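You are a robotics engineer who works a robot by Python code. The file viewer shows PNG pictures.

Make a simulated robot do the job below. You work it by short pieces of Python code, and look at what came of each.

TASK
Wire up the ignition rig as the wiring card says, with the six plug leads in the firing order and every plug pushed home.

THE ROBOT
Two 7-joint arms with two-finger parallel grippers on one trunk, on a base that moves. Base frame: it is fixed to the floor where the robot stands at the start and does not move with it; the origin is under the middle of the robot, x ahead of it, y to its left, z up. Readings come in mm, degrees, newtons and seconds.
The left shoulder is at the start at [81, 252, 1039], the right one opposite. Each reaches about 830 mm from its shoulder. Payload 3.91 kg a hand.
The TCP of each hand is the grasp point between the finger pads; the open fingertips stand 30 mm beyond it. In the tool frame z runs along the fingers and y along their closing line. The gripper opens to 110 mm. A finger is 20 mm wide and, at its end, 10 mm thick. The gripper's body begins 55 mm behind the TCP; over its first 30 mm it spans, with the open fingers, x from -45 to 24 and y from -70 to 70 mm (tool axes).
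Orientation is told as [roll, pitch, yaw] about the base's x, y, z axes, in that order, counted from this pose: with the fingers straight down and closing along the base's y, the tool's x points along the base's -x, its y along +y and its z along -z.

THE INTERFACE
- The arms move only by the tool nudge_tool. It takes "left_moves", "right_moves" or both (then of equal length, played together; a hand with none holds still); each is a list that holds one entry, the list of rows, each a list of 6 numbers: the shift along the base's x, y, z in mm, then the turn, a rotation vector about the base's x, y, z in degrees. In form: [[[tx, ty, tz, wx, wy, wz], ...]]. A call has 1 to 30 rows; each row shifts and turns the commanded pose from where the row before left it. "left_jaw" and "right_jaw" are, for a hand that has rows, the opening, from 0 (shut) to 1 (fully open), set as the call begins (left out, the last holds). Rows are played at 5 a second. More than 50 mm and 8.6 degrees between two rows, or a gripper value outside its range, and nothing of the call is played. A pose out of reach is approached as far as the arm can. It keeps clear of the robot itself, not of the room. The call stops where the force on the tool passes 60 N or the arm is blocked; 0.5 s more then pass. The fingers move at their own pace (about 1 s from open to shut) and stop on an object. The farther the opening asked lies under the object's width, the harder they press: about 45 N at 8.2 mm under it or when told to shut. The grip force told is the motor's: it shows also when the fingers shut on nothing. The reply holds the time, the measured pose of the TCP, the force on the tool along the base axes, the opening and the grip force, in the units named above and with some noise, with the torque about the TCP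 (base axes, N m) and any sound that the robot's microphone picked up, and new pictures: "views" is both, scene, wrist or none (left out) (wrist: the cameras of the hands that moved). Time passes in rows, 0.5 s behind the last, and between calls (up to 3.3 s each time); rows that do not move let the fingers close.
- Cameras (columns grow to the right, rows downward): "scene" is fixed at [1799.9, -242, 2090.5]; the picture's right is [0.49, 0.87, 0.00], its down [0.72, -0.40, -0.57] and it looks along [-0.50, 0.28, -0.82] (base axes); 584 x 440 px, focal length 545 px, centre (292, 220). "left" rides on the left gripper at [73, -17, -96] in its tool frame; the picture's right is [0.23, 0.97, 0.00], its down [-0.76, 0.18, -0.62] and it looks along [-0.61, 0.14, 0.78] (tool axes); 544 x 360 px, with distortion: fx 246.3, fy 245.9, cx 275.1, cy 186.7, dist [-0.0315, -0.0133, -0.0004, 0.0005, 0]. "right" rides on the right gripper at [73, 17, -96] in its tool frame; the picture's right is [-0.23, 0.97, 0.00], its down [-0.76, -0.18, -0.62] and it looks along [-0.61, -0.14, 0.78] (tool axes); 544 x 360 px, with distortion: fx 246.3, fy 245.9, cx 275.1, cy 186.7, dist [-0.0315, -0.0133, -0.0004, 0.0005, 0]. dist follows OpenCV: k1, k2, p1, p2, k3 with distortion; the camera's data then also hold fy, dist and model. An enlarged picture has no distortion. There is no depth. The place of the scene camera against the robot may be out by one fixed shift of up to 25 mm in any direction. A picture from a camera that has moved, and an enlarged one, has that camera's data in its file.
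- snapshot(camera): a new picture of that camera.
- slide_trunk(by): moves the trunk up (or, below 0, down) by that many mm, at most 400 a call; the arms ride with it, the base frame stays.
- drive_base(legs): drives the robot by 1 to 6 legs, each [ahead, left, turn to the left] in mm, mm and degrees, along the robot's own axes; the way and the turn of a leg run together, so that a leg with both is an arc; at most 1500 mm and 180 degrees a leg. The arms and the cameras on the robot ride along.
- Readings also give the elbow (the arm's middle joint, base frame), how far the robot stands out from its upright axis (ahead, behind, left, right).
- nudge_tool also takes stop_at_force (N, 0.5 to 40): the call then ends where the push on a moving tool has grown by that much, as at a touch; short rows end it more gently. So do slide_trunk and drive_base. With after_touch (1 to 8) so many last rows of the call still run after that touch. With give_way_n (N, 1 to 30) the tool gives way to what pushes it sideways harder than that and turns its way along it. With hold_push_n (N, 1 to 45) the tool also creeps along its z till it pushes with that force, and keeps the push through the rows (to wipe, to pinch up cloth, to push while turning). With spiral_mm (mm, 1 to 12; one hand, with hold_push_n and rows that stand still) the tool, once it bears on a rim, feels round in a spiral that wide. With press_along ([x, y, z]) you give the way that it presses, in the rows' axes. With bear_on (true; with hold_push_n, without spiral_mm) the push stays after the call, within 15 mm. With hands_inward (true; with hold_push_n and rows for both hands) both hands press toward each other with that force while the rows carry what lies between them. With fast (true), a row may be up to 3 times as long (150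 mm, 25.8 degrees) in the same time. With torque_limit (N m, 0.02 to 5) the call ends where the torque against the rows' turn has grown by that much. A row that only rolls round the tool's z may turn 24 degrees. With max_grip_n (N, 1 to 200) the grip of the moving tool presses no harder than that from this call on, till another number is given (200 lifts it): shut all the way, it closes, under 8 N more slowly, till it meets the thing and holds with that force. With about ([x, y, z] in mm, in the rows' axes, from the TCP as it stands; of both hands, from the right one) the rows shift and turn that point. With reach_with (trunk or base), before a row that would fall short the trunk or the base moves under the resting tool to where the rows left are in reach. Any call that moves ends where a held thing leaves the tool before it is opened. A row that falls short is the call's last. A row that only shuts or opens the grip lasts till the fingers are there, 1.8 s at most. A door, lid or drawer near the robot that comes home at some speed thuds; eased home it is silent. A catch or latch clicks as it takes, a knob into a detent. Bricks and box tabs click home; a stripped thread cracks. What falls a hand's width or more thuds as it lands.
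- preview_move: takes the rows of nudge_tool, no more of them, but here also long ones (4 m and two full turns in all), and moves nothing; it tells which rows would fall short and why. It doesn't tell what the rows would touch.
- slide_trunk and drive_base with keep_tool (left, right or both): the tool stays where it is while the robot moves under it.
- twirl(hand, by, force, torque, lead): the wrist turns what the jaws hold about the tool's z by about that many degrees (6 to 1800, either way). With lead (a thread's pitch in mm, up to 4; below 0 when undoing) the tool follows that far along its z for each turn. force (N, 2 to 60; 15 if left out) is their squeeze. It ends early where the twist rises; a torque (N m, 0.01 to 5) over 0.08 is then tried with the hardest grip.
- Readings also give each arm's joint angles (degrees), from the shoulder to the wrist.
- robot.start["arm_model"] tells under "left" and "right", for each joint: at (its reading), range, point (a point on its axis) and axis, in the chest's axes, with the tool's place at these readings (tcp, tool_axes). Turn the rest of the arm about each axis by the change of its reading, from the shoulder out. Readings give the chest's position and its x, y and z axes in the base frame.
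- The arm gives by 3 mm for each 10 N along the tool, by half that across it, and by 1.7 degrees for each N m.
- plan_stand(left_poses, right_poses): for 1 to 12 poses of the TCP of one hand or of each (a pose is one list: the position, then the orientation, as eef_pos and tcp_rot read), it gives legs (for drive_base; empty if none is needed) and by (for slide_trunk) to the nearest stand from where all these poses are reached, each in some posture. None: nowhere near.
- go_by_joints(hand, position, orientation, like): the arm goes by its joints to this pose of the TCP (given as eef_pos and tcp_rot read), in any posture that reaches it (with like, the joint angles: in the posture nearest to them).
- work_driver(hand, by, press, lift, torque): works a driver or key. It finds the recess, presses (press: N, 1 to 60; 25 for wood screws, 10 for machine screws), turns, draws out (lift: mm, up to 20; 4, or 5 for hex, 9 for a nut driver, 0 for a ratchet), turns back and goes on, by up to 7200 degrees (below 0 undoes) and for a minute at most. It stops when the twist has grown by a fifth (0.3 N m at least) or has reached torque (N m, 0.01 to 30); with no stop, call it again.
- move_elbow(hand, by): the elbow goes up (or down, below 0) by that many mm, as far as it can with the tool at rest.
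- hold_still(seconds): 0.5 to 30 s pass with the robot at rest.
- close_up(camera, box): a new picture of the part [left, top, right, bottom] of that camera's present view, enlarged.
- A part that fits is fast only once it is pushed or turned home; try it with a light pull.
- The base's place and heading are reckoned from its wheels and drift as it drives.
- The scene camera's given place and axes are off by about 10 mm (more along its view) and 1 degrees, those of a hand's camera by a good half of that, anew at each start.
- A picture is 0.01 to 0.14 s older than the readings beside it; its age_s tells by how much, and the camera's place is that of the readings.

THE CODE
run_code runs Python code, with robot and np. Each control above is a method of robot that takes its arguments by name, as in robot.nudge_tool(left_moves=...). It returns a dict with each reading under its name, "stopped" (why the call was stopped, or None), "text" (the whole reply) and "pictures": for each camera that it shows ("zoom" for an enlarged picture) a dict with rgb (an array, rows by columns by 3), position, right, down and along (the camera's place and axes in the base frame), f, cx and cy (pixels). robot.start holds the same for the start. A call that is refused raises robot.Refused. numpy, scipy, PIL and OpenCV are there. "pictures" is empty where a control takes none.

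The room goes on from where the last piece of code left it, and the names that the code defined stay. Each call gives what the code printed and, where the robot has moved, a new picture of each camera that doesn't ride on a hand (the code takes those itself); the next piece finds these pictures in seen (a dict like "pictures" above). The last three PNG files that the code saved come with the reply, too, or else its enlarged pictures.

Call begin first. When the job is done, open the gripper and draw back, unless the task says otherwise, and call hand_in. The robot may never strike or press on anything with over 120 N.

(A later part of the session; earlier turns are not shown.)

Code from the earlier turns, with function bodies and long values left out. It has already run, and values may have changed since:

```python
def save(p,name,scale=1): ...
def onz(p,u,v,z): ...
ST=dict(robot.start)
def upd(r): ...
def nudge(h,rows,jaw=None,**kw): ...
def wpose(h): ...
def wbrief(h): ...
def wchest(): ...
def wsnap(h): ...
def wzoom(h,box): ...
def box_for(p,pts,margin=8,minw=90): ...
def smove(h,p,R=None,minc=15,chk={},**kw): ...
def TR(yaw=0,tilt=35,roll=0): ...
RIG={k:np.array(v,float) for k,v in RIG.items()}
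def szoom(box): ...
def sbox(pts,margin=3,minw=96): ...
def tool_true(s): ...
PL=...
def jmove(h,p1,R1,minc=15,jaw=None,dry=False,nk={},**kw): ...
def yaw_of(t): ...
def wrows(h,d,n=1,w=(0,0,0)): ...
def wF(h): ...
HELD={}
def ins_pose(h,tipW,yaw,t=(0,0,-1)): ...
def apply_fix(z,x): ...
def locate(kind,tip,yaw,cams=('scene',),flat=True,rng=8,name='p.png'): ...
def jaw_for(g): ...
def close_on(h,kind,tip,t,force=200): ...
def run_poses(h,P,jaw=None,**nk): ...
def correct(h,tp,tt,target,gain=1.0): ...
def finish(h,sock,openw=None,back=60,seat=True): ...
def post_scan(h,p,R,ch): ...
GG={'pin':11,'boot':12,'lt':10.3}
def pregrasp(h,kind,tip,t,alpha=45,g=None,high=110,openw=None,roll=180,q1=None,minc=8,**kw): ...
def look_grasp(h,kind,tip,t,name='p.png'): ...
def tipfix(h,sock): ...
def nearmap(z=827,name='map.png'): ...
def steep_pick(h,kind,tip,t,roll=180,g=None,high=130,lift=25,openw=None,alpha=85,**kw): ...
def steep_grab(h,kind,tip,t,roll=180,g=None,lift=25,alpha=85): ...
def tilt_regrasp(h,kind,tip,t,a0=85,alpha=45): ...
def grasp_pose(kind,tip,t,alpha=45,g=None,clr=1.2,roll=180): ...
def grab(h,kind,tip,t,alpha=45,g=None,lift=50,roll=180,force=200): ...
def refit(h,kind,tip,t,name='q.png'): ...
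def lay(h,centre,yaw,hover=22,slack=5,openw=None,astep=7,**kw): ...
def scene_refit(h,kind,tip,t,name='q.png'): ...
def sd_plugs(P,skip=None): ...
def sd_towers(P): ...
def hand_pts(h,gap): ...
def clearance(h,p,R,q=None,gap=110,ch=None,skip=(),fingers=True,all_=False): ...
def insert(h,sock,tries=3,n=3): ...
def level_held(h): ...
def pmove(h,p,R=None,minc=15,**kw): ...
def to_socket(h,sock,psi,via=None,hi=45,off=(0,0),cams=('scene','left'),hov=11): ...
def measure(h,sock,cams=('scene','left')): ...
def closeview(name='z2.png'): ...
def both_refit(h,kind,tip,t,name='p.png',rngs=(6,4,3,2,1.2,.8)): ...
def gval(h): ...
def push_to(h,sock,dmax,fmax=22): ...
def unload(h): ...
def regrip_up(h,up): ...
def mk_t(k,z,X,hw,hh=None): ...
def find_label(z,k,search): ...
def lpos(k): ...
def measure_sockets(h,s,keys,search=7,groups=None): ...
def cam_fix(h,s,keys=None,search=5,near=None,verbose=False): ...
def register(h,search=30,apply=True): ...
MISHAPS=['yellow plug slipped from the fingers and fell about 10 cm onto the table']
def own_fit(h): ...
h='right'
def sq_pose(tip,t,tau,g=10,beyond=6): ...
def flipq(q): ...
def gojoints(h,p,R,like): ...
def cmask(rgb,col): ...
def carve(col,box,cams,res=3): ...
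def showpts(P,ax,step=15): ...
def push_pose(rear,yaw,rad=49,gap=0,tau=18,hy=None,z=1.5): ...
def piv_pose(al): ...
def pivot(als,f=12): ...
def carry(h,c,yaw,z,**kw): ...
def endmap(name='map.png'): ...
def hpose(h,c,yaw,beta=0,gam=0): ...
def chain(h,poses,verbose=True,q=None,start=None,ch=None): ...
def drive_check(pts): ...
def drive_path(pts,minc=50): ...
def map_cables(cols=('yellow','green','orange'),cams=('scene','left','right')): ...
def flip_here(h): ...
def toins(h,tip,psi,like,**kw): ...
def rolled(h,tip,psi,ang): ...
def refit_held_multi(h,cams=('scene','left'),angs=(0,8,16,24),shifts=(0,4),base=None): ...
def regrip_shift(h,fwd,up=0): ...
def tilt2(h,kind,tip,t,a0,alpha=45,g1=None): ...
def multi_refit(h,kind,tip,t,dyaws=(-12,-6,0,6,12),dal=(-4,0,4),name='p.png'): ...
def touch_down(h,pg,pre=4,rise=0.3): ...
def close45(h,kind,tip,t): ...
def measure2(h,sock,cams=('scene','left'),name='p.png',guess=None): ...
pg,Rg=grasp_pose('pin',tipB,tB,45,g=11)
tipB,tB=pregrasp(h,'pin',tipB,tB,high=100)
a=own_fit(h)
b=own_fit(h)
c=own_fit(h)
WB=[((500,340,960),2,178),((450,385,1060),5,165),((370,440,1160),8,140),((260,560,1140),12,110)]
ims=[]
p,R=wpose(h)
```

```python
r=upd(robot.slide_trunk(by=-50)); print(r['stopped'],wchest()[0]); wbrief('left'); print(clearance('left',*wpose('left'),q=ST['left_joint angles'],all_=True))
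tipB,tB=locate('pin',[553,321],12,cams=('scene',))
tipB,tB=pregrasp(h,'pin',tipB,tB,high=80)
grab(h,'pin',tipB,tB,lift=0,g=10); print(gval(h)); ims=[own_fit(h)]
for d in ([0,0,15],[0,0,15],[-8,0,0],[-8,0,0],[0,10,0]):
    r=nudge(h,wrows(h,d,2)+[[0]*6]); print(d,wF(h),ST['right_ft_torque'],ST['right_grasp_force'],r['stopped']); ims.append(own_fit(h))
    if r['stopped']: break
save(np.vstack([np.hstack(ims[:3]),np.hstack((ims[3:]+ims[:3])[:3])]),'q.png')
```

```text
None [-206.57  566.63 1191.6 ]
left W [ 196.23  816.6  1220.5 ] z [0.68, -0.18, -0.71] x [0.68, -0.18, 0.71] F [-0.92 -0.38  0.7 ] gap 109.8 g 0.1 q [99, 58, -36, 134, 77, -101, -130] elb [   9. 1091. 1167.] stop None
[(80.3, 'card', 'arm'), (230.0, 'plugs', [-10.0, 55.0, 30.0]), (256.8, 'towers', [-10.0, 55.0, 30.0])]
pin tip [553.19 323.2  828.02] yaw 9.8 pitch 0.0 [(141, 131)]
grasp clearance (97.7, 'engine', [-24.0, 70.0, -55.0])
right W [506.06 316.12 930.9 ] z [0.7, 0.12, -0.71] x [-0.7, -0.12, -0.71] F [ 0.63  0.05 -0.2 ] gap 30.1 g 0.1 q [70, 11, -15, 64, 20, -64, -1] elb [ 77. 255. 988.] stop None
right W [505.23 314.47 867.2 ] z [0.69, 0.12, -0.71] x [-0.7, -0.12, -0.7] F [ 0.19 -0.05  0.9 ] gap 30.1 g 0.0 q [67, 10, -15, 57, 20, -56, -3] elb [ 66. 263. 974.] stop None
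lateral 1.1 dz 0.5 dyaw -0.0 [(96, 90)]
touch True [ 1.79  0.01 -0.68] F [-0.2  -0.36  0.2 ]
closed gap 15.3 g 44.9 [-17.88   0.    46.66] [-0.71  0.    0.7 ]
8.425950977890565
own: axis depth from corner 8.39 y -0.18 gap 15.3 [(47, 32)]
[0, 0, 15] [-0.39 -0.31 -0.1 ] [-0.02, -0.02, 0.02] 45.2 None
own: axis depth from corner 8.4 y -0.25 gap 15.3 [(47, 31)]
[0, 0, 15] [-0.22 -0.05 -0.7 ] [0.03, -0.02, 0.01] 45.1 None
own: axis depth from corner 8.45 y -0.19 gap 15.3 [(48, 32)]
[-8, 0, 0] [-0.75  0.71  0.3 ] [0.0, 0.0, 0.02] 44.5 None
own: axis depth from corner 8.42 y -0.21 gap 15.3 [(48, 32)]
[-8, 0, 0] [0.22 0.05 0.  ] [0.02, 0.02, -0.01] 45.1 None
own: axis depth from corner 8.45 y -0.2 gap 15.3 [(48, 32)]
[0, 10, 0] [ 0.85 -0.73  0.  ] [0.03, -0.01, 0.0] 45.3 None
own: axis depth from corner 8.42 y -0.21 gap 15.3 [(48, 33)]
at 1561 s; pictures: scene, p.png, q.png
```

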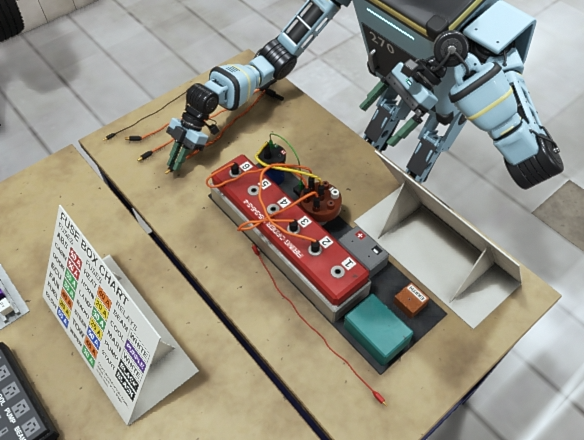

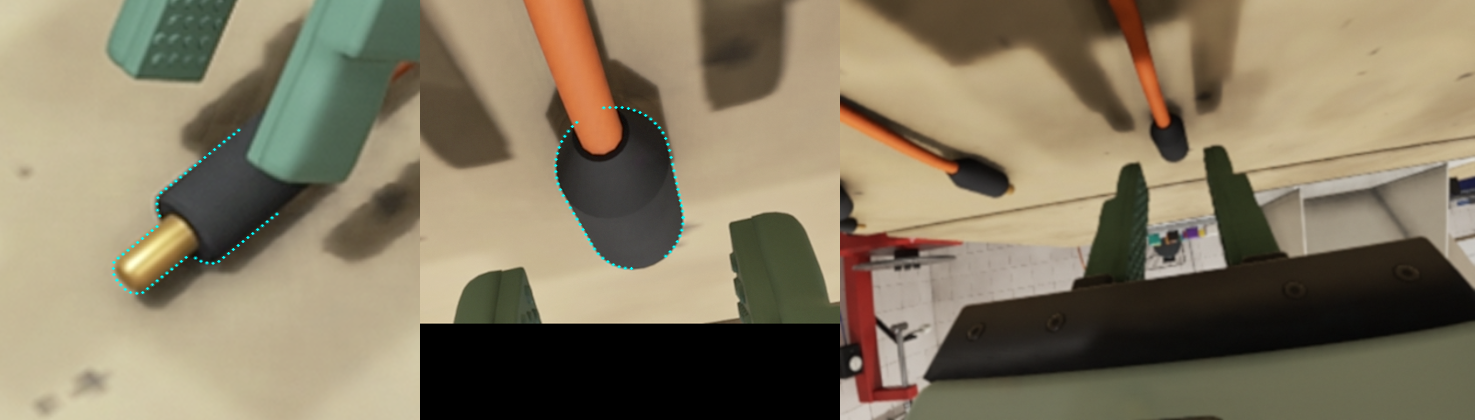

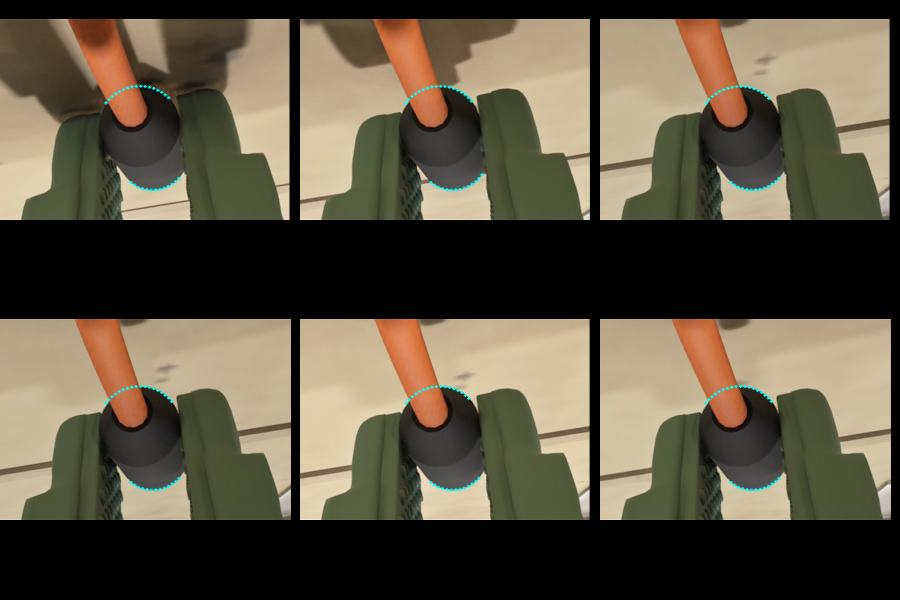

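```python
r=upd(robot.slide_trunk(by=50)); print(r['stopped'],wchest()[0]); own_fit(h)
r=upd(robot.move_elbow(hand='right',by=100)); print(r['stopped']); wbrief(h); own_fit(h)
WB=[((490,360,990),6,175),((450,385,1060),6,165),((410,412,1110),7,152),((370,440,1150),8,140)]
ims=[]
for w in WB:
    pmove(h,*rolled(h,*w),step=10,astep=3,minc=10); ims.append(own_fit(h))
save(np.hstack(ims),'q.png')
```

```text
None [-234.97  566.12 1243.6 ]
own: axis depth from corner 8.46 y -0.18 gap 15.3 [(47, 31)]
None
right W [491.5  324.98 928.5 ] z [0.69, 0.12, -0.71] x [-0.7, -0.12, -0.7] F [-0.34  0.7  -0.3 ] gap 15.3 g 45.1 q [84, 25, -87, 51, 59, -34, 30] elb [  81.  198. 1146.] stop None
own: axis depth from corner 8.49 y -0.19 gap 15.3 [(48, 32)]
right W [ 444.81  354.41 1010.5 ] z [0.71, 0.08, -0.7] x [-0.68, -0.16, -0.71] F [ 0.68  0.24 -0.8 ] gap 15.3 g 45.4 q [90, 34, -87, 78, 47, -50, 47] elb [  68.  151. 1179.] stop None
own: axis depth from corner 8.62 y -0.13 gap 15.3 [(45, 26)]
right W [ 404.95  375.39 1079.8 ] z [0.7, 0.07, -0.71] x [-0.65, -0.33, -0.68] F [ 0.66  0.14 -0.1 ] gap 15.3 g 44.8 q [97, 38, -88, 91, 50, -61, 42] elb [  63.  133. 1218.] stop None
own: axis depth from corner 8.54 y -0.07 gap 15.3 [(47, 35)]
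right W [ 368.33  397.71 1131.7 ] z [0.71, 0.09, -0.7] x [-0.56, -0.54, -0.63] F [ 0.05  0.61 -0.4 ] gap 15.3 g 45.4 q [104, 39, -89, 100, 53, -67, 34] elb [  58.  126. 1252.] stop None
own: axis depth from corner 8.56 y -0.13 gap 15.3 [(47, 36)]
right W [ 329.8   422.68 1171.7 ] z [0.71, 0.1, -0.7] x [-0.44, -0.71, -0.54] F [ 0.    0.41 -0.2 ] gap 15.3 g 45.3 q [109, 39, -88, 108, 57, -73, 26] elb [  60.  129. 1278.] stop None
own: axis depth from corner 8.51 y -0.09 gap 15.3 [(46, 35)]
at 1573 s; pictures: scene, q.png
```

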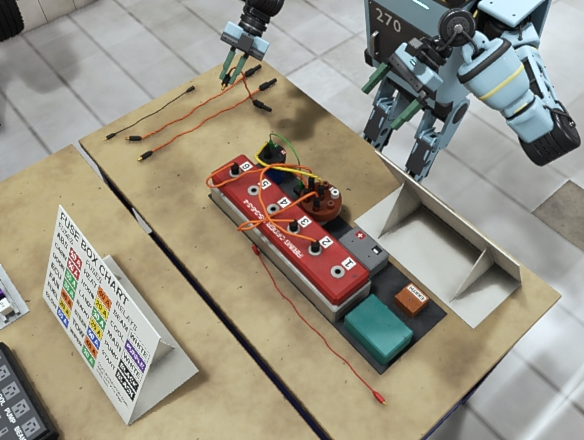

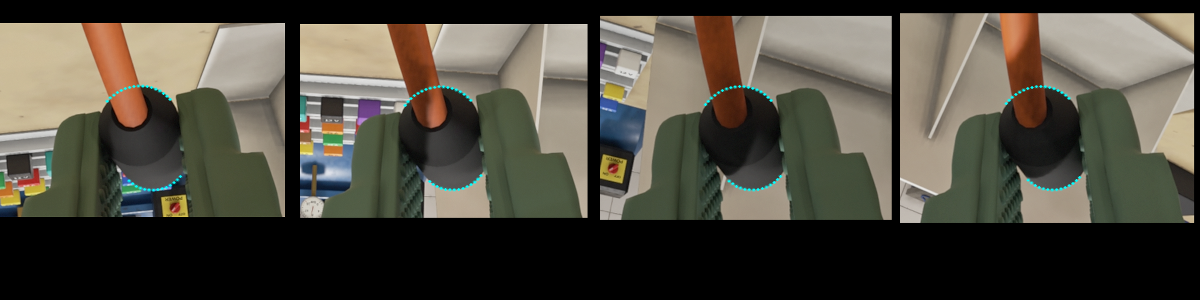

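```python
ims=[]
for w in [((300,500,1150),10,122),((210,560,1110),12,105)]:
    pmove(h,*rolled(h,*w),step=12,astep=3,minc=10); ims.append(own_fit(h))
drive_path([(-238,625,0)]); register('left',search=15)
for w in [((175,665,1030),15,85),((170,695,980),15,45),((185,700,970),15,0)]:
    pmove(h,*rolled(h,*w),step=12,astep=4,minc=10); ims.append(own_fit(h))
nearmap()
for psi in (0,10,20,30): p1,R1=ins_pose(h,RIG['t4']-[0,0,16],psi); print(psi,clearance(h,p1,R1,gap=22,all_=True))
```

```text
right W [ 263.03  479.41 1176.1 ] z [0.7, 0.12, -0.7] x [-0.23, -0.9, -0.37] F [ 0.78 -0.2   0.3 ] gap 15.3 g 44.9 q [114, 34, -91, 118, 57, -80, 20] elb [  70.  153. 1302.] stop None
own: axis depth from corner 8.46 y -0.31 gap 15.3 [(46, 28)]
right W [ 176.87  534.56 1137.8 ] z [0.69, 0.15, -0.71] x [0.02, -0.98, -0.18] F [-0.85 -0.09 -0.2 ] gap 15.3 g 45.1 q [115, 24, -95, 130, 54, -86, 22] elb [  90.  201. 1308.] stop None
own: axis depth from corner 8.32 y -0.39 gap 15.3 [(48, 24)]
drive clearance (134, 'left', 'card', [-238.0, 625.0, 0.0])
base [-237.69  629.24   -0.18] stop None []
reg left 8 dx,dy,dpsi,dz [ 2.59  1.13  0.   -0.76] res 0.1
reg left 17 dx,dy,dpsi,dz [-0.05  0.04  0.   -0.85] res 0.48
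right W [ 149.74  639.98 1064.9 ] z [0.68, 0.19, -0.7] x [0.32, -0.95, 0.06] F [ 0.48 -0.54 -0.5 ] gap 15.3 g 44.9 q [111, 14, -106, 128, 43, -85, 12] elb [ 109.  322. 1281.] stop None
own: axis depth from corner 8.44 y -0.11 gap 15.3 [(46, 33)]
right W [ 148.05  675.9  1019.8 ] z [0.69, 0.19, -0.7] x [0.66, -0.56, 0.5] F [-0.05  0.22 -0.5 ] gap 15.3 g 45.3 q [115, 2, -117, 122, 42, -77, -16] elb [ 109.  388. 1306.] stop None
own: axis depth from corner 8.31 y -0.21 gap 15.3 [(47, 27)]
right W [ 166.16  695.13 1015.8 ] z [0.69, 0.18, -0.7] x [0.68, 0.18, 0.71] F [-1.41  0.15 -0.5 ] gap 15.3 g 44.6 q [126, -7, -125, 115, 48, -65, -53] elb [  89.  438. 1354.] stop None
own: axis depth from corner 8.39 y -0.09 gap 15.3 [(47, 31)]
0 [(3.1, 'towers', [-10.0, 11.0, 30.0]), (16.7, 'plugs', [10.0, 21.0, 30.0]), (17.3, 'cap', [-10.0, -11.0, 30.0])]
10 [(3.1, 'towers', [-10.0, 11.0, 30.0]), (13.1, 'plugs', [10.0, 21.0, 30.0]), (17.3, 'cap', [-10.0, -11.0, 30.0])]
20 [(3.1, 'towers', [-10.0, 11.0, 30.0]), (9.9, 'plugs', [10.0, 21.0, 30.0]), (17.3, 'cap', [-10.0, -11.0, 30.0])]
30 [(3.1, 'towers', [-10.0, 11.0, 30.0]), (7.7, 'plugs', [10.0, 21.0, 30.0]), (17.3, 'cap', [-10.0, -11.0, 30.0])]
at 1588 s; pictures: scene, map.png
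```

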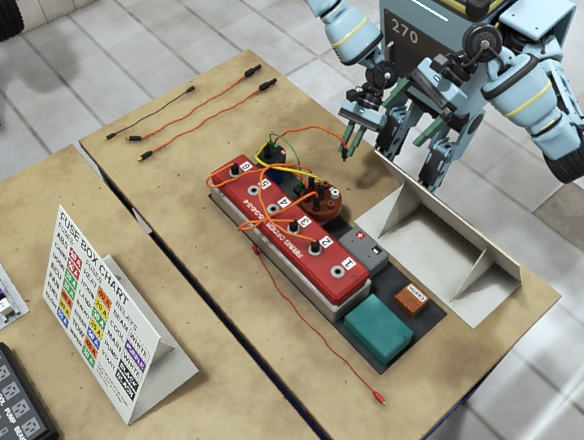

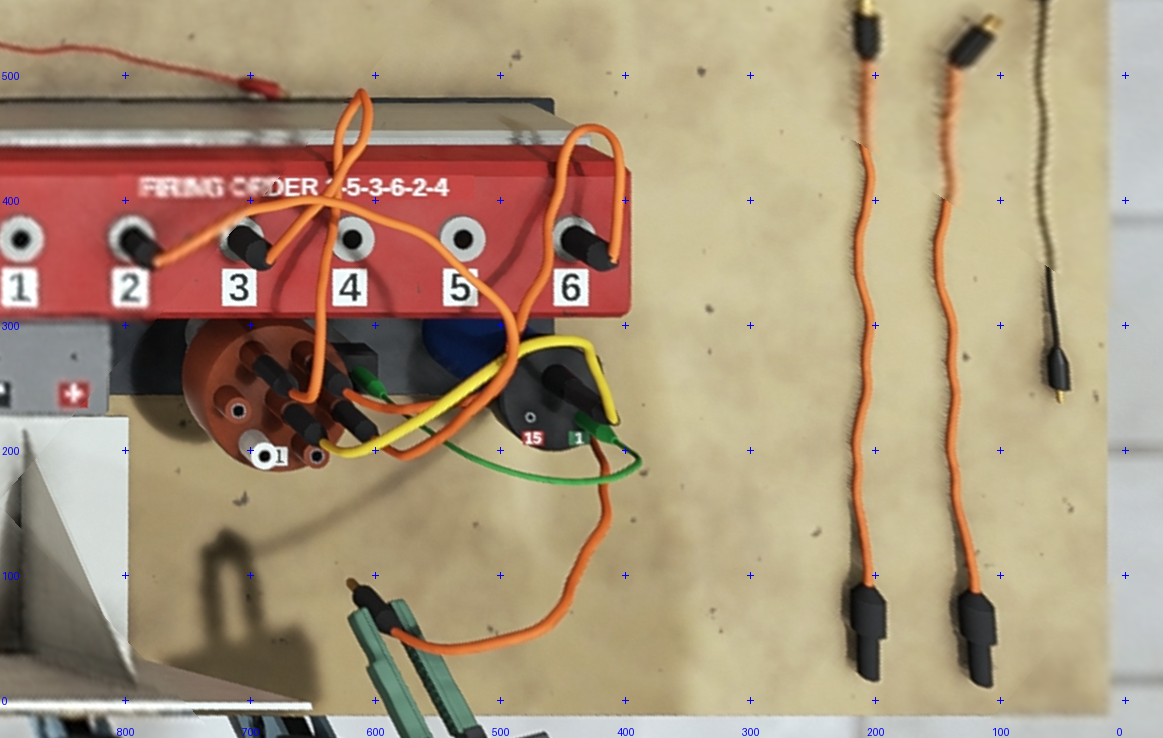

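```python
tp,tt=to_socket(h,'t4',12,via=[[230,705,970]],hi=24); save(wsnap('left'),'l.png',2)
```

```text
home clearance [(3.4, 'towers', [-10.0, 12.0, 30.0]), (12.3, 'plugs', [10.0, 22.0, 30.0]), (17.3, 'cap', [-10.0, -12.0, 30.0])]
right W [ 207.67  699.73 1014.9 ] z [0.69, 0.16, -0.7] x [0.69, 0.15, 0.71] F [-0.37 -0.63 -0.6 ] gap 15.3 g 45.0 q [124, -7, -126, 107, 50, -61, -58] elb [  92.  438. 1350.] stop None
right W [ 242.38  709.57 1011.4 ] z [0.7, 0.14, -0.7] x [0.69, 0.14, 0.71] F [ 0.31 -0.8  -0.6 ] gap 15.3 g 44.7 q [120, -6, -126, 99, 51, -59, -65] elb [  97.  434. 1330.] stop None
right W [239.56 708.22 998.  ] z [0.7, 0.15, -0.7] x [0.68, 0.14, 0.71] F [ 0.51 -0.03  0.2 ] gap 15.3 g 45.1 q [119, -6, -126, 100, 49, -60, -63] elb [ 102.  434. 1318.] stop None
held right tip [-19.89  -0.15  47.85] t [-72.2    0.28  69.19] d [-0.31  0.17  0.01] | tilt [-0.64 -0.47] [(53, 53), (16, 16), (46, 27)]
offset [-1.02  1.68  7.64]
at 1592 s; pictures: scene, p.png, l.png
```

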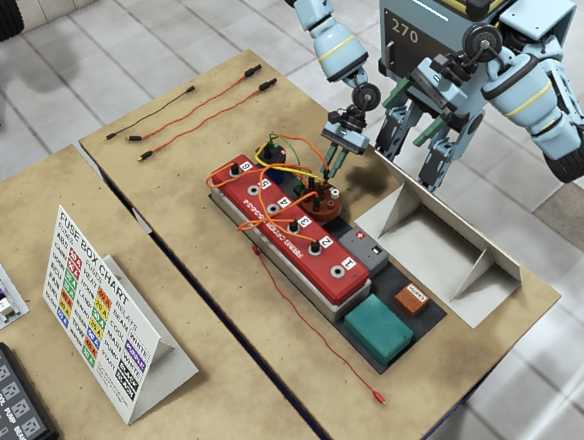

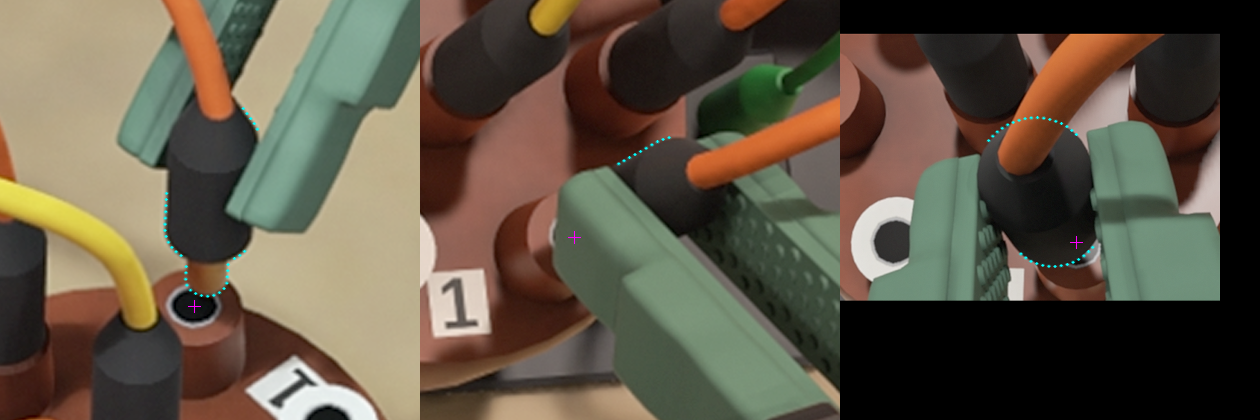

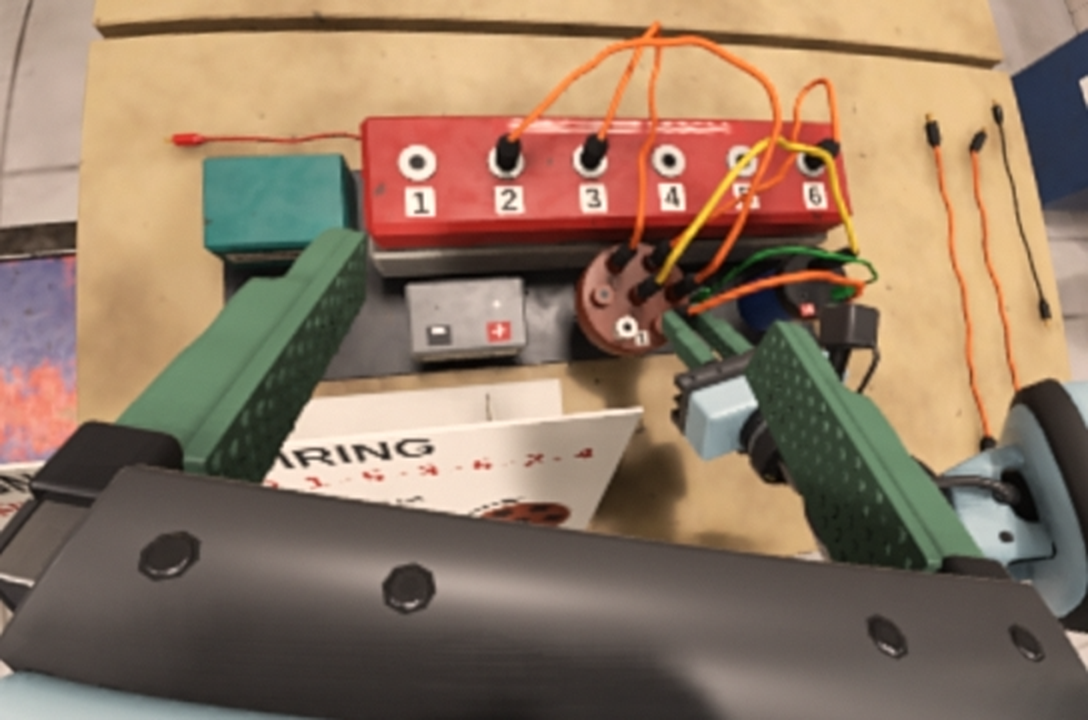

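```python
correct(h,tp,np.array([0,0,-1.]),RIG['t4']+[0,0,4.5]); tp,tt=measure(h,'t4')
sn=insert(h,'t4')
if sn: print(finish(h,'t4',seat=False,openw=22,back=60))
closeview()
```

```text
held right tip [-20.72   0.17  47.67] t [-73.38   1.07  67.93] d [-0.16  0.13 -0.05] | tilt [-1.55 -1.11] [(53, 53), (16, 16), (46, 22)]
offset [-0.   -0.12  3.84]
   err [-0.04 -0.05  3.83] tilt [-1.66 -0.5 ]
   err [-0.49 -0.23  2.3 ] tilt [-0.2   0.02]
   err [ 0.7  -0.32  2.32] tilt [-0.21 -0.01]
enter: depth 9.6 F [ 0.1  -0.02 -2.3 ] True []
 after enter [ -0.73  -0.72 -11.11]
  d 9.6 F [ 0.04 -1.46  4.7 ] []
  d 9.9 F [-0.52 -1.62  8.8 ] []
  d 10.7 F [-0.54 -0.9  10.4 ] []
  d 11.2 F [ 0.45 -1.87 12.  ] []
  d 11.0 F [-1.64 -2.37 16.8 ] []
  d 14.5 F [-2.28 -0.86 11.8 ] ['heard: snap']
  d 15.0 F [-2.97 -1.93 16.1 ] []
SNAP [ -0.55  -0.51 -16.93]
pull: depth 15.2 F [-1.07 -0.14 -6.5 ]
right W [ 196.6   695.53 1015.4 ] z [0.71, 0.15, -0.68] x [0.67, 0.14, 0.73] F [-0.83 -0.41  0.5 ] gap 22.3 g 0.0 q [120, -3, -122, 110, 46, -69, -60] elb [ 100.  419. 1329.] stop None
[]
True
at 1616 s; pictures: scene, p.png, z2.png
```

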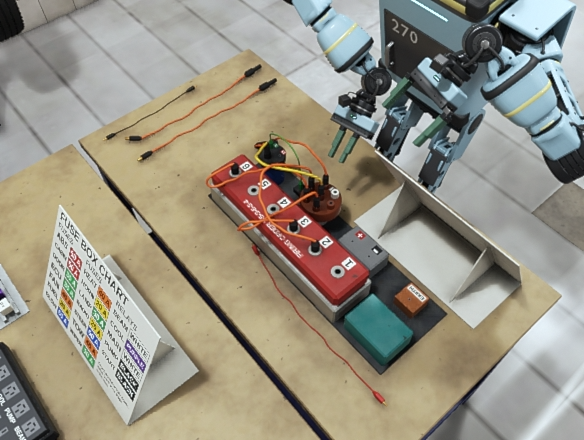

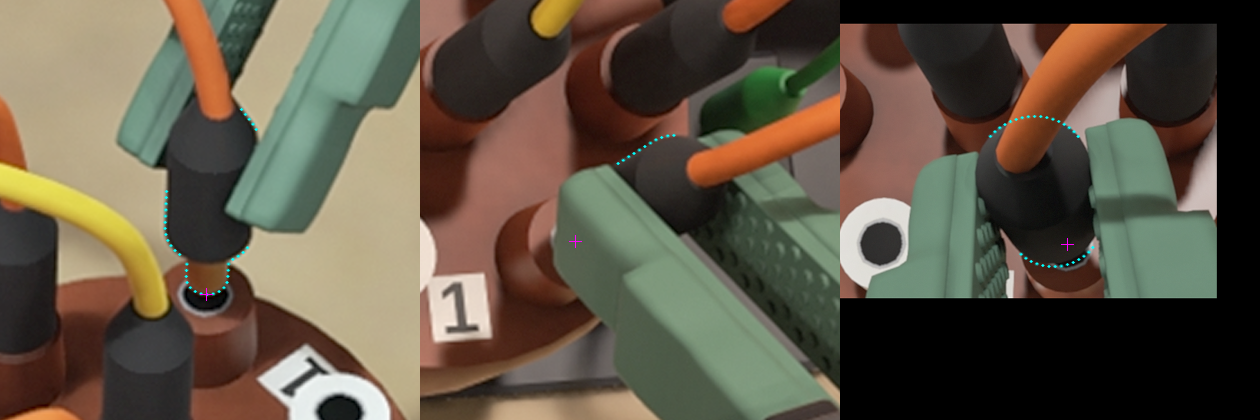

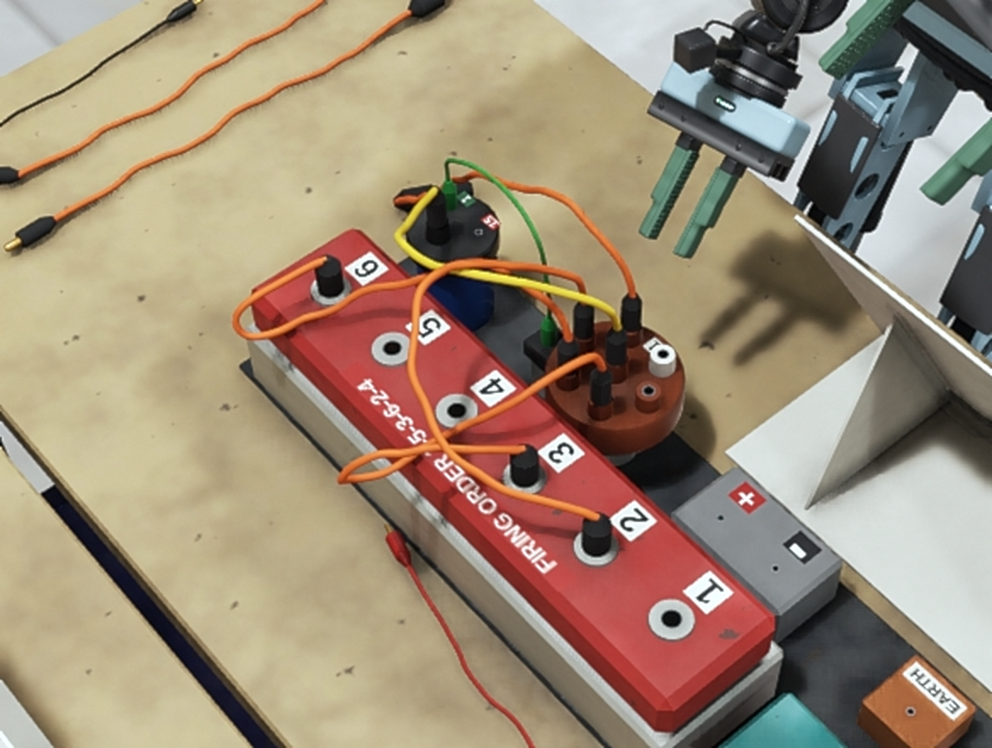

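```python
p,R=wpose(h); smove(h,p-30*R[:,2]+[-20,-10,20],minc=5)
jmove(h,[170,420,1080],TR(15,35,0),jaw=jaw_for(70)); s=wsnap(h); save(s,'r.png',2)
z=wzoom(h,box_for(s,np.array([[x,y,z] for x in (190,330) for y in (380,520) for z in (820,900)],float),2)); save(z,'z2.png',2)
```

```text
right W [ 154.28  680.51 1056.9 ] z [0.71, 0.15, -0.68] x [0.67, 0.14, 0.73] F [-0.22 -0.05  0.6 ] gap 22.3 g 0.0 q [125, -1, -117, 121, 50, -74, -57] elb [  93.  405. 1357.] stop None
right W [ 168.    418.31 1080.  ] z [0.56, 0.15, -0.82] x [0.79, 0.21, 0.58] F [ 0.39  0.31 -0.3 ] gap 70.0 g 0.0 q [132, 56, -125, 139, 58, -59, -102] elb [ -34.  111. 1328.] stop None
at 1620 s; pictures: scene, r.png, z2.png
```

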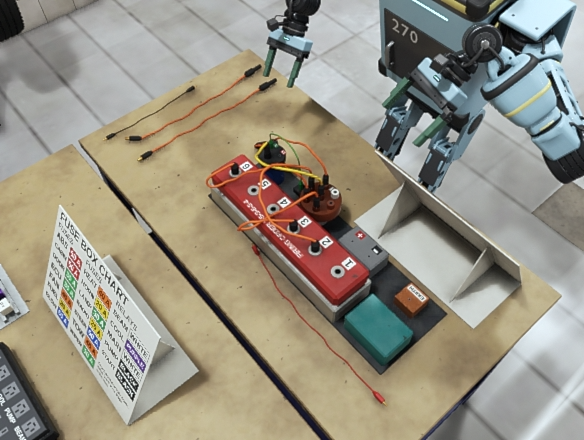

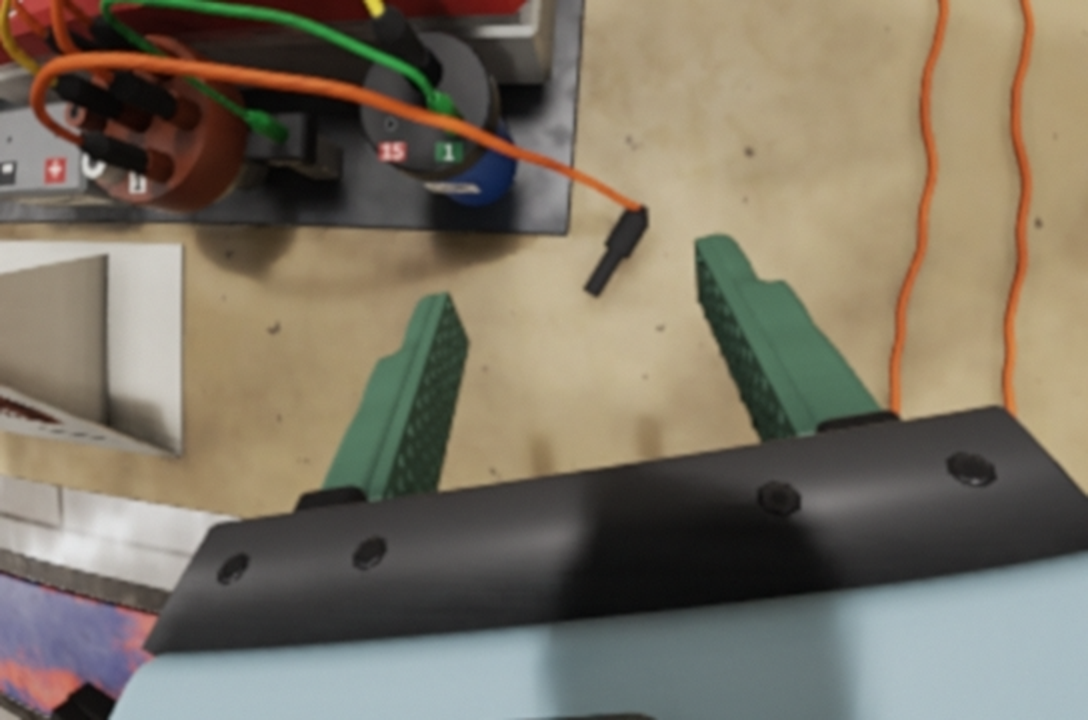

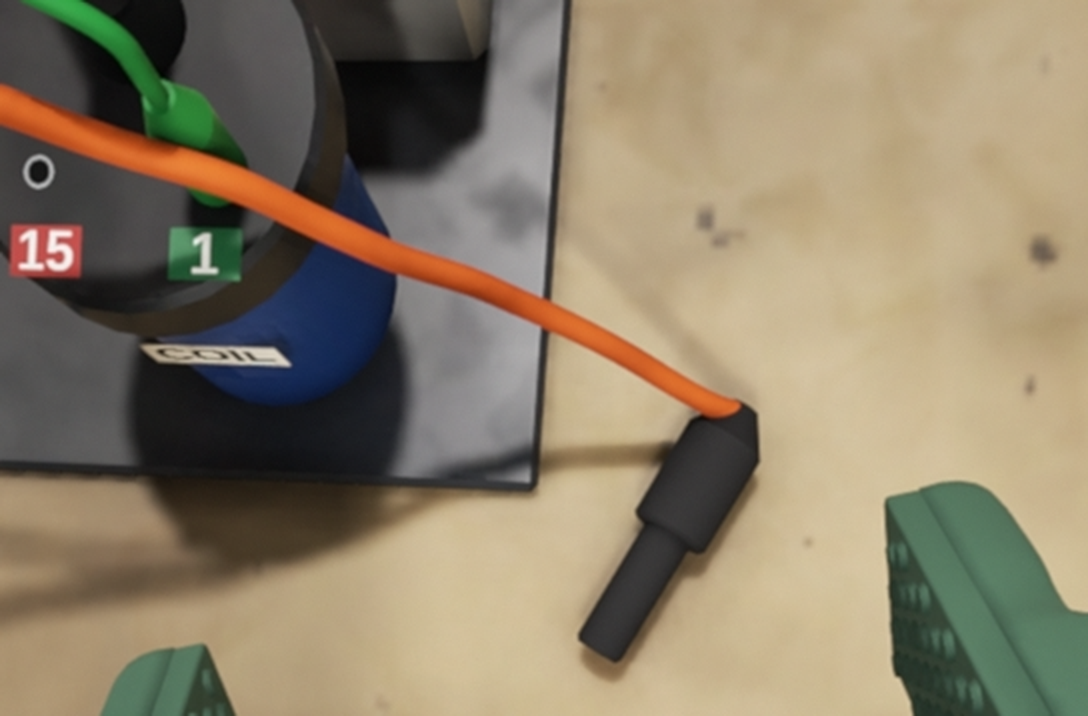

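```python
a=onz(z,600/2,650/2,830); b=onz(z,735/2,410/2,830); print(a,b)
tb,tt_=locate('boot',a[:2],yaw_of(a-b),cams=('right','left'))
P=carve('orange',((200,300),(380,620),(830,1050)),('right','left')); showpts(P,1,25)
def cabclear(h,p,R,P,gap=35):
    H=hand_pts(h,gap); A=H[:,:3]@R.T+p; d=np.linalg.norm(A[:,None]-P[None],axis=2)-H[:,3:4]; i=np.unravel_index(d.argmin(),d.shape); return round(float(d.min())),H[i[0],:3].round().tolist()
for al in (100,110,120,130):
    pg,Rg=grasp_pose('boot',tb,tt_,al,g=15); print(al,clearance(h,pg,Rg,gap=35,skip=('table',)),cabclear(h,pg,Rg,P),cabclear(h,pg-40*Rg[:,2],Rg,P))
```

```text
[201.65 433.98 830.  ] [266.38 403.05 830.  ]
boot tip [200.54 435.37 830.35] yaw 152.7 pitch -0.1 [(221, 170), (209, 154)]
186 [254. 416. 902.] [20.  7. 79.]
189 [259. 438. 920.] [19.  7. 74.]
121 [264. 462. 936.] [17.  7. 62.]
136 [271. 488. 946.] [12.  8. 41.]
177 [282. 515. 947.] [ 8.  7. 18.]
460 [287. 539. 953.] [ 8.  7. 25.]
693 [287. 562. 965.] [ 9.  8. 29.]
461 [280. 588. 996.] [ 9.  7. 27.]
227 [ 276.  609. 1017.] [ 7.  5. 21.]
100 (20.0, 'coil', [0.0, -70.0, -55.0]) (-36, [0.0, 0.0, -190.0]) (-29, [0.0, 0.0, -135.0])
110 (19.8, 'coil', [24.0, -70.0, -70.0]) (0, [0.0, 0.0, -190.0]) (6, [0.0, 0.0, -135.0])
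120 (20.9, 'coil', [24.0, -70.0, -55.0]) (-4, [73.0, 17.0, -96.0]) (-9, [73.0, 17.0, -96.0])
130 (25.3, 'coil', [24.0, -70.0, -55.0]) (-5, [73.0, 17.0, -96.0]) (12, [73.0, 17.0, -96.0])
at 1620 s; pictures: p.png
```

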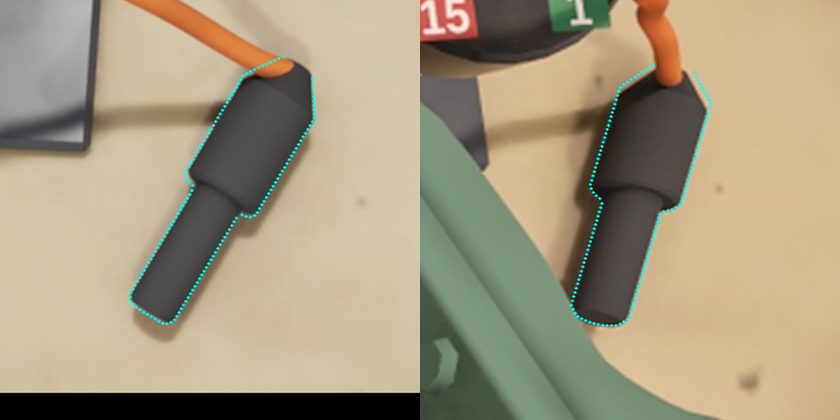

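```python
smove(h,[220,380,1170],TR(7,45,0),jaw=jaw_for(35)); flip_here(h)
pg,Rg=grasp_pose('boot',tb,tt_,120,g=17)
jmove(h,pg-110*Rg[:,2]+[-15,-25,0],Rg,gap=35)
smove(h,pg-24*Rg[:,2]+[0,0,4],Rg,minc=8,step=15); robot.hold_still(seconds=.5)
tb2,tt2=refit(h,'boot',tb,tt_); p,R=tool_true(wsnap(h)); print(R.T@(tb2-51*tt2-p), Rg.T@(tb-51*tt_-pg))
```

```text
right W [ 219.39  383.87 1169.  ] z [0.7, 0.08, -0.71] x [0.71, 0.09, 0.7] F [0.1  0.39 0.4 ] gap 34.9 g 0.1 q [140, 60, -120, 133, 63, -63, -106] elb [ -56.  102. 1345.] stop None
right W [ 219.25  384.52 1168.7 ] z [0.7, 0.08, -0.71] x [0.71, 0.09, 0.7] F [ 0.73 -0.39  0.3 ] gap 34.9 g 0.1 q [138, 61, -116, 133, -117, 65, 73] elb [ -59.   96. 1334.] stop None
right W [170.99 418.28 945.3 ] z [0.45, -0.23, -0.86] x [0.77, -0.4, 0.5] F [-0.56 -0.17 -0.5 ] gap 34.9 g 0.0 q [108, 38, -123, 126, -132, 80, 127] elb [  58.  189. 1253.] stop None
right W [222.27 421.93 877.3 ] z [0.44, -0.23, -0.87] x [0.77, -0.4, 0.5] F [-0.8  -0.72 -0.2 ] gap 34.9 g 0.1 q [100, 32, -124, 110, -135, 71, 123] elb [  73.  217. 1214.] stop None
refit [200.15 433.34 830.5 ] 152.3 [(224, 159)]
[ 0.4  -0.34 53.28] [ 0.64 -0.   24.89]
at 1630 s; pictures: scene, q.png
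```

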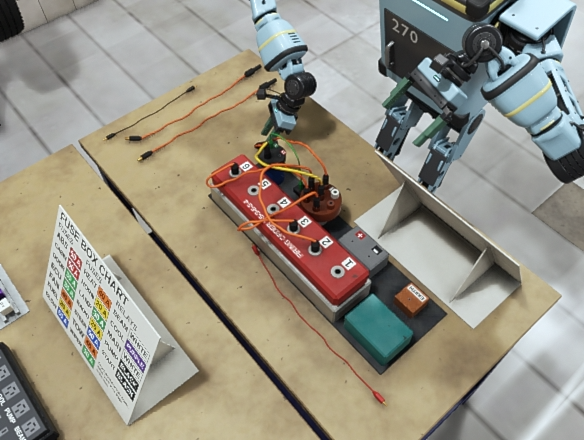

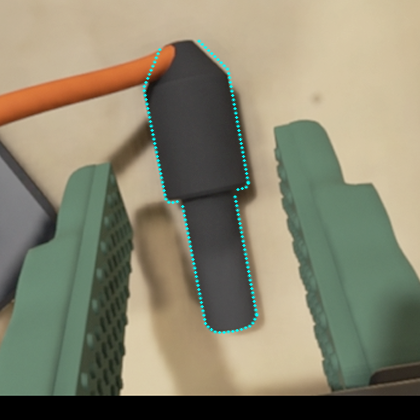

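```python
p,R=wpose(h); pg=p+R@np.array([-0.2,-0.3,28.4]); smove(h,pg-6*R[:,2]+[0,0,2],R,minc=3,step=10)
print(touch_down(h,pg)); close_on(h,'boot',tb2,tt2); p,R=tool_true(wsnap(h)); a=HELD[h]['t']; c=R.T@(tb2-51*tt2-p); c[1]=0; HELD[h]['tip']=c+51*a; print(c)
nudge(h,wrows(h,[-10,0,15],3)+[[0]*6])
carry(h,(170,415),-175,15,step=15); carry(h,(120,425),-135,15,step=15)
tb,tt_=lay(h,(105,425),-108,openw=25.5)
def tilt2(h,kind,tip,t,a0,alpha=45,g1=None):
    n=max(4,int(abs(a0-alpha)/5)+1); g0=PL[kind]['bl']/2
    P=[grasp_pose(kind,tip,t,a_,g=g_,clr=3) for a_,g_ in zip(np.linspace(a0,alpha,n),np.linspace(g0,g1 or GG[kind],n))]
    run_poses(h,P); robot.hold_still(seconds=.5); return multi_refit(h,kind,tip,t,dyaws=(-10,-5,0,5,10),dal=(-6,-2,2))
tb2,tt2=tilt2(h,'boot',tb,tt_,120,g1=14); closeview()
```

```text
right W [232.98 419.   861.3 ] z [0.44, -0.23, -0.87] x [0.77, -0.4, 0.5] F [-0.07 -0.29 -0.1 ] gap 34.9 g 0.1 q [98, 32, -124, 106, -136, 69, 121] elb [  73.  219. 1202.] stop None
touch True [ 0.94 -1.33 -0.73] F [-1.24  0.42  1.8 ]
True
closed gap 20.2 g 44.6 [-45.78   0.    -1.69] [-0.87  0.   -0.5 ]
[ 0.89  0.   24.33]
right W [157.69 412.68 866.1 ] z [0.5, 0.05, -0.87] x [0.86, 0.07, 0.5] F [0.83 0.41 0.5 ] gap 20.2 g 45.3 q [93, 48, -123, 124, -154, 61, 97] elb [  17.  145. 1190.] stop None
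right W [110.13 416.75 865.2 ] z [0.36, 0.35, -0.87] x [0.61, 0.61, 0.5] F [ 0.17 -0.15 -0.4 ] gap 20.2 g 44.8 q [87, 61, -118, 128, -148, 40, 46] elb [ -45.   96. 1181.] stop None
right W [103.01 413.5  875.1 ] z [0.15, 0.48, -0.87] x [0.27, 0.82, 0.5] F [ 0.71  0.75 -0.2 ] gap 20.2 g 45.6 q [96, 62, -124, 123, -113, 30, -6] elb [ -47.   92. 1208.] stop None
touch True [-1.05 -1.48 -0.7 ] F [0.9 0.7 0.4]
refit [ 85.47 372.92 830.5 ] -108.5 [(147, 94)]
right W [107.36 439.12 852.  ] z [-0.22, -0.67, -0.71] x [0.22, 0.67, -0.7] F [-0.1   0.44  0.2 ] gap 24.9 g 0.0 q [95, 12, -127, 92, -90, 96, 12] elb [ 107.  329. 1182.] stop None
refit [ 84.97 375.21 830.31] yaw -109.2 moved [-0.51  2.29 -0.19] [(50, 50), (119, 64)] body centre in tool [ 3.25 -0.31 26.73]
at 1651 s; pictures: scene, q.png, p.png, z2.png
```

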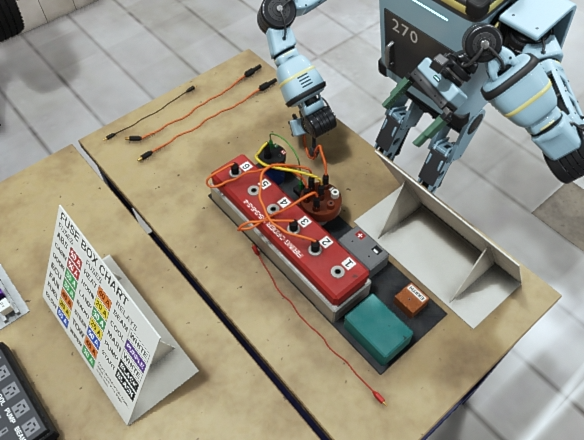

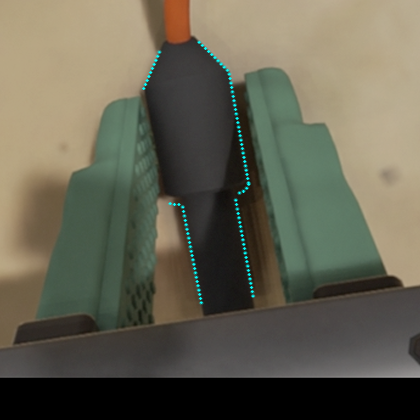

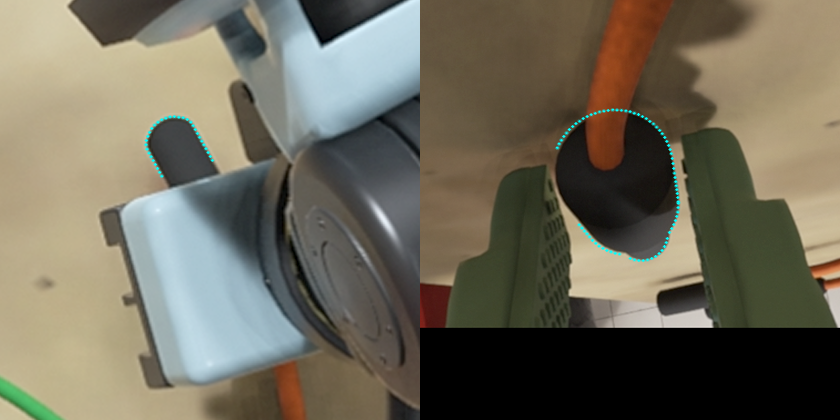

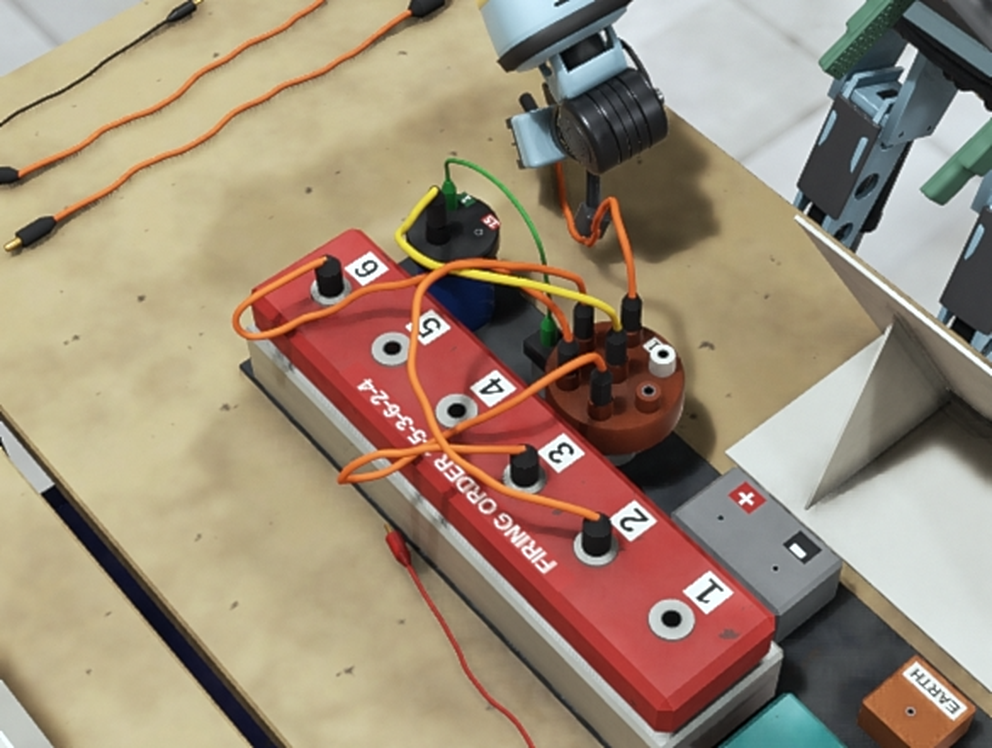

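```python
BOX=((230,580),(480,960),(935,1150)); CORN=np.array([[x,y,z] for x in BOX[0] for y in BOX[1] for z in BOX[2]],float)
def grabview(c):
    return szoom(sbox(CORN)) if c=='scene' else apply_fix(wzoom(c,box_for(wsnap(c),CORN,2)),cam_fix(c,wsnap(c)))
VW=[grabview('scene'),grabview('left')]
pl,Rl=wpose('left'); print(pl)
print(jmove('left',[400,900,1230],TR(-65,52,0),dry=True))
```

```text
[ 194.09  877.37 1270.6 ]
{'ok': True, 'clear': (57.8, 'card', 'arm'), 'other': 312, 'margin': 16, 'jump': 6, 'q1': [89, 34, -36, 59, 93, -87, 135], 'n': 44}
{'ok': True, 'clear': (57.8, 'card', 'arm'), 'other': 312, 'margin': 16, 'jump': 6, 'q1': [89, 34, -36, 59, 93, -87, 135], 'n': 44}
at 1651 s; pictures: 4117_zoom.png, 4118_zoom.png, 4119_zoom.png
```

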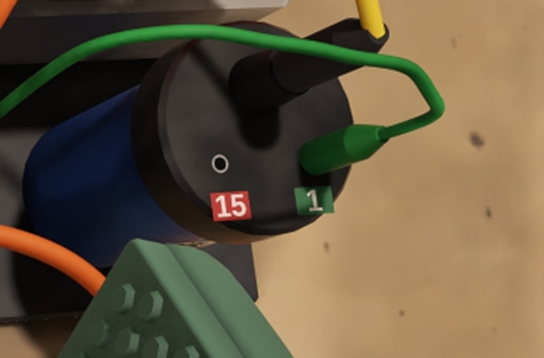

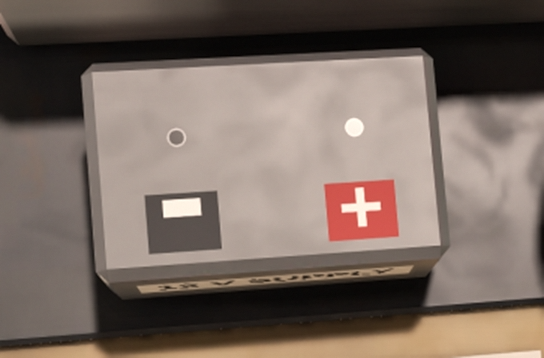

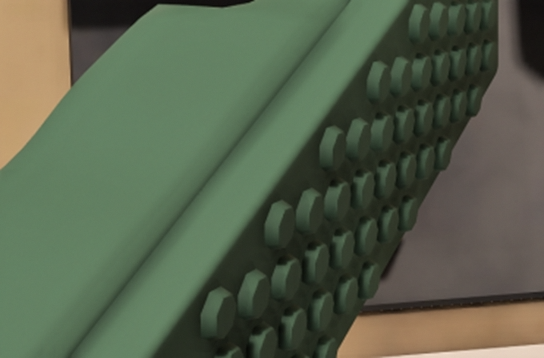

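```python
import inspect
z=wsnap('right'); save(z['rgb'],'r.png')
```

```text
at 1651 s; pictures: r.png
```

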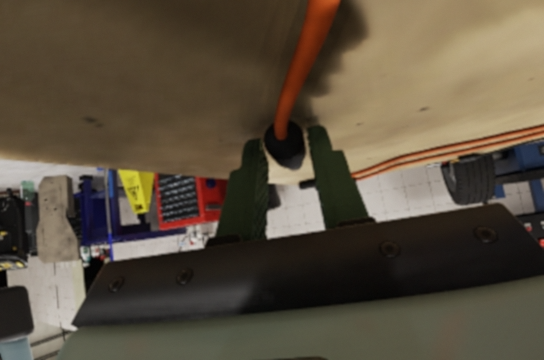

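```python
h='right'
r=nudge(h,wrows(h,[0,0,-8],8),stop_at_force=3); print(r['stopped'],wF(h))
nudge(h,wrows(h,[0,0,0.3])); close45(h,'boot',tb2,tt2)
nudge(h,wrows(h,[0,0,40],4)); p,R=wpose(h); smove(h,p+[10,30,60],minc=5); wbrief(h); print(wF(h))
im=own_fit(h); save(im,'q.png'); closeview()
```

```text
stopped in row 7 (right hand): the force on the tool changed by as much as was asked; the commanded pose now lies on the row's line, as far along as the tool got [ 0.53 -0.75  0.5 ]
gap 19.8 {'kind': 'boot', 'tip': array([-34.45,   0.  ,  60.28]), 't': array([-0.71,  0.  ,  0.7 ])} g 9.8 axis depth 9.7
right W [118.03 471.28 948.3 ] z [-0.23, -0.67, -0.71] x [0.22, 0.67, -0.71] F [ 1.12 -0.08 -0.1 ] gap 19.8 g 45.4 q [104, 11, -120, 97, -82, 104, 13] elb [ 112.  337. 1235.] stop None
right W [118.03 471.28 948.3 ] z [-0.23, -0.67, -0.71] x [0.22, 0.67, -0.71] F [ 1.12 -0.08 -0.1 ] gap 19.8 g 45.4 q [104, 11, -120, 97, -82, 104, 13] elb [ 112.  337. 1235.] stop None
[ 1.12 -0.08 -0.1 ]
own: axis depth from corner 10.36 y 0.41 gap 19.8 [(67, 34)]
at 1656 s; pictures: scene, q.png, z2.png
```

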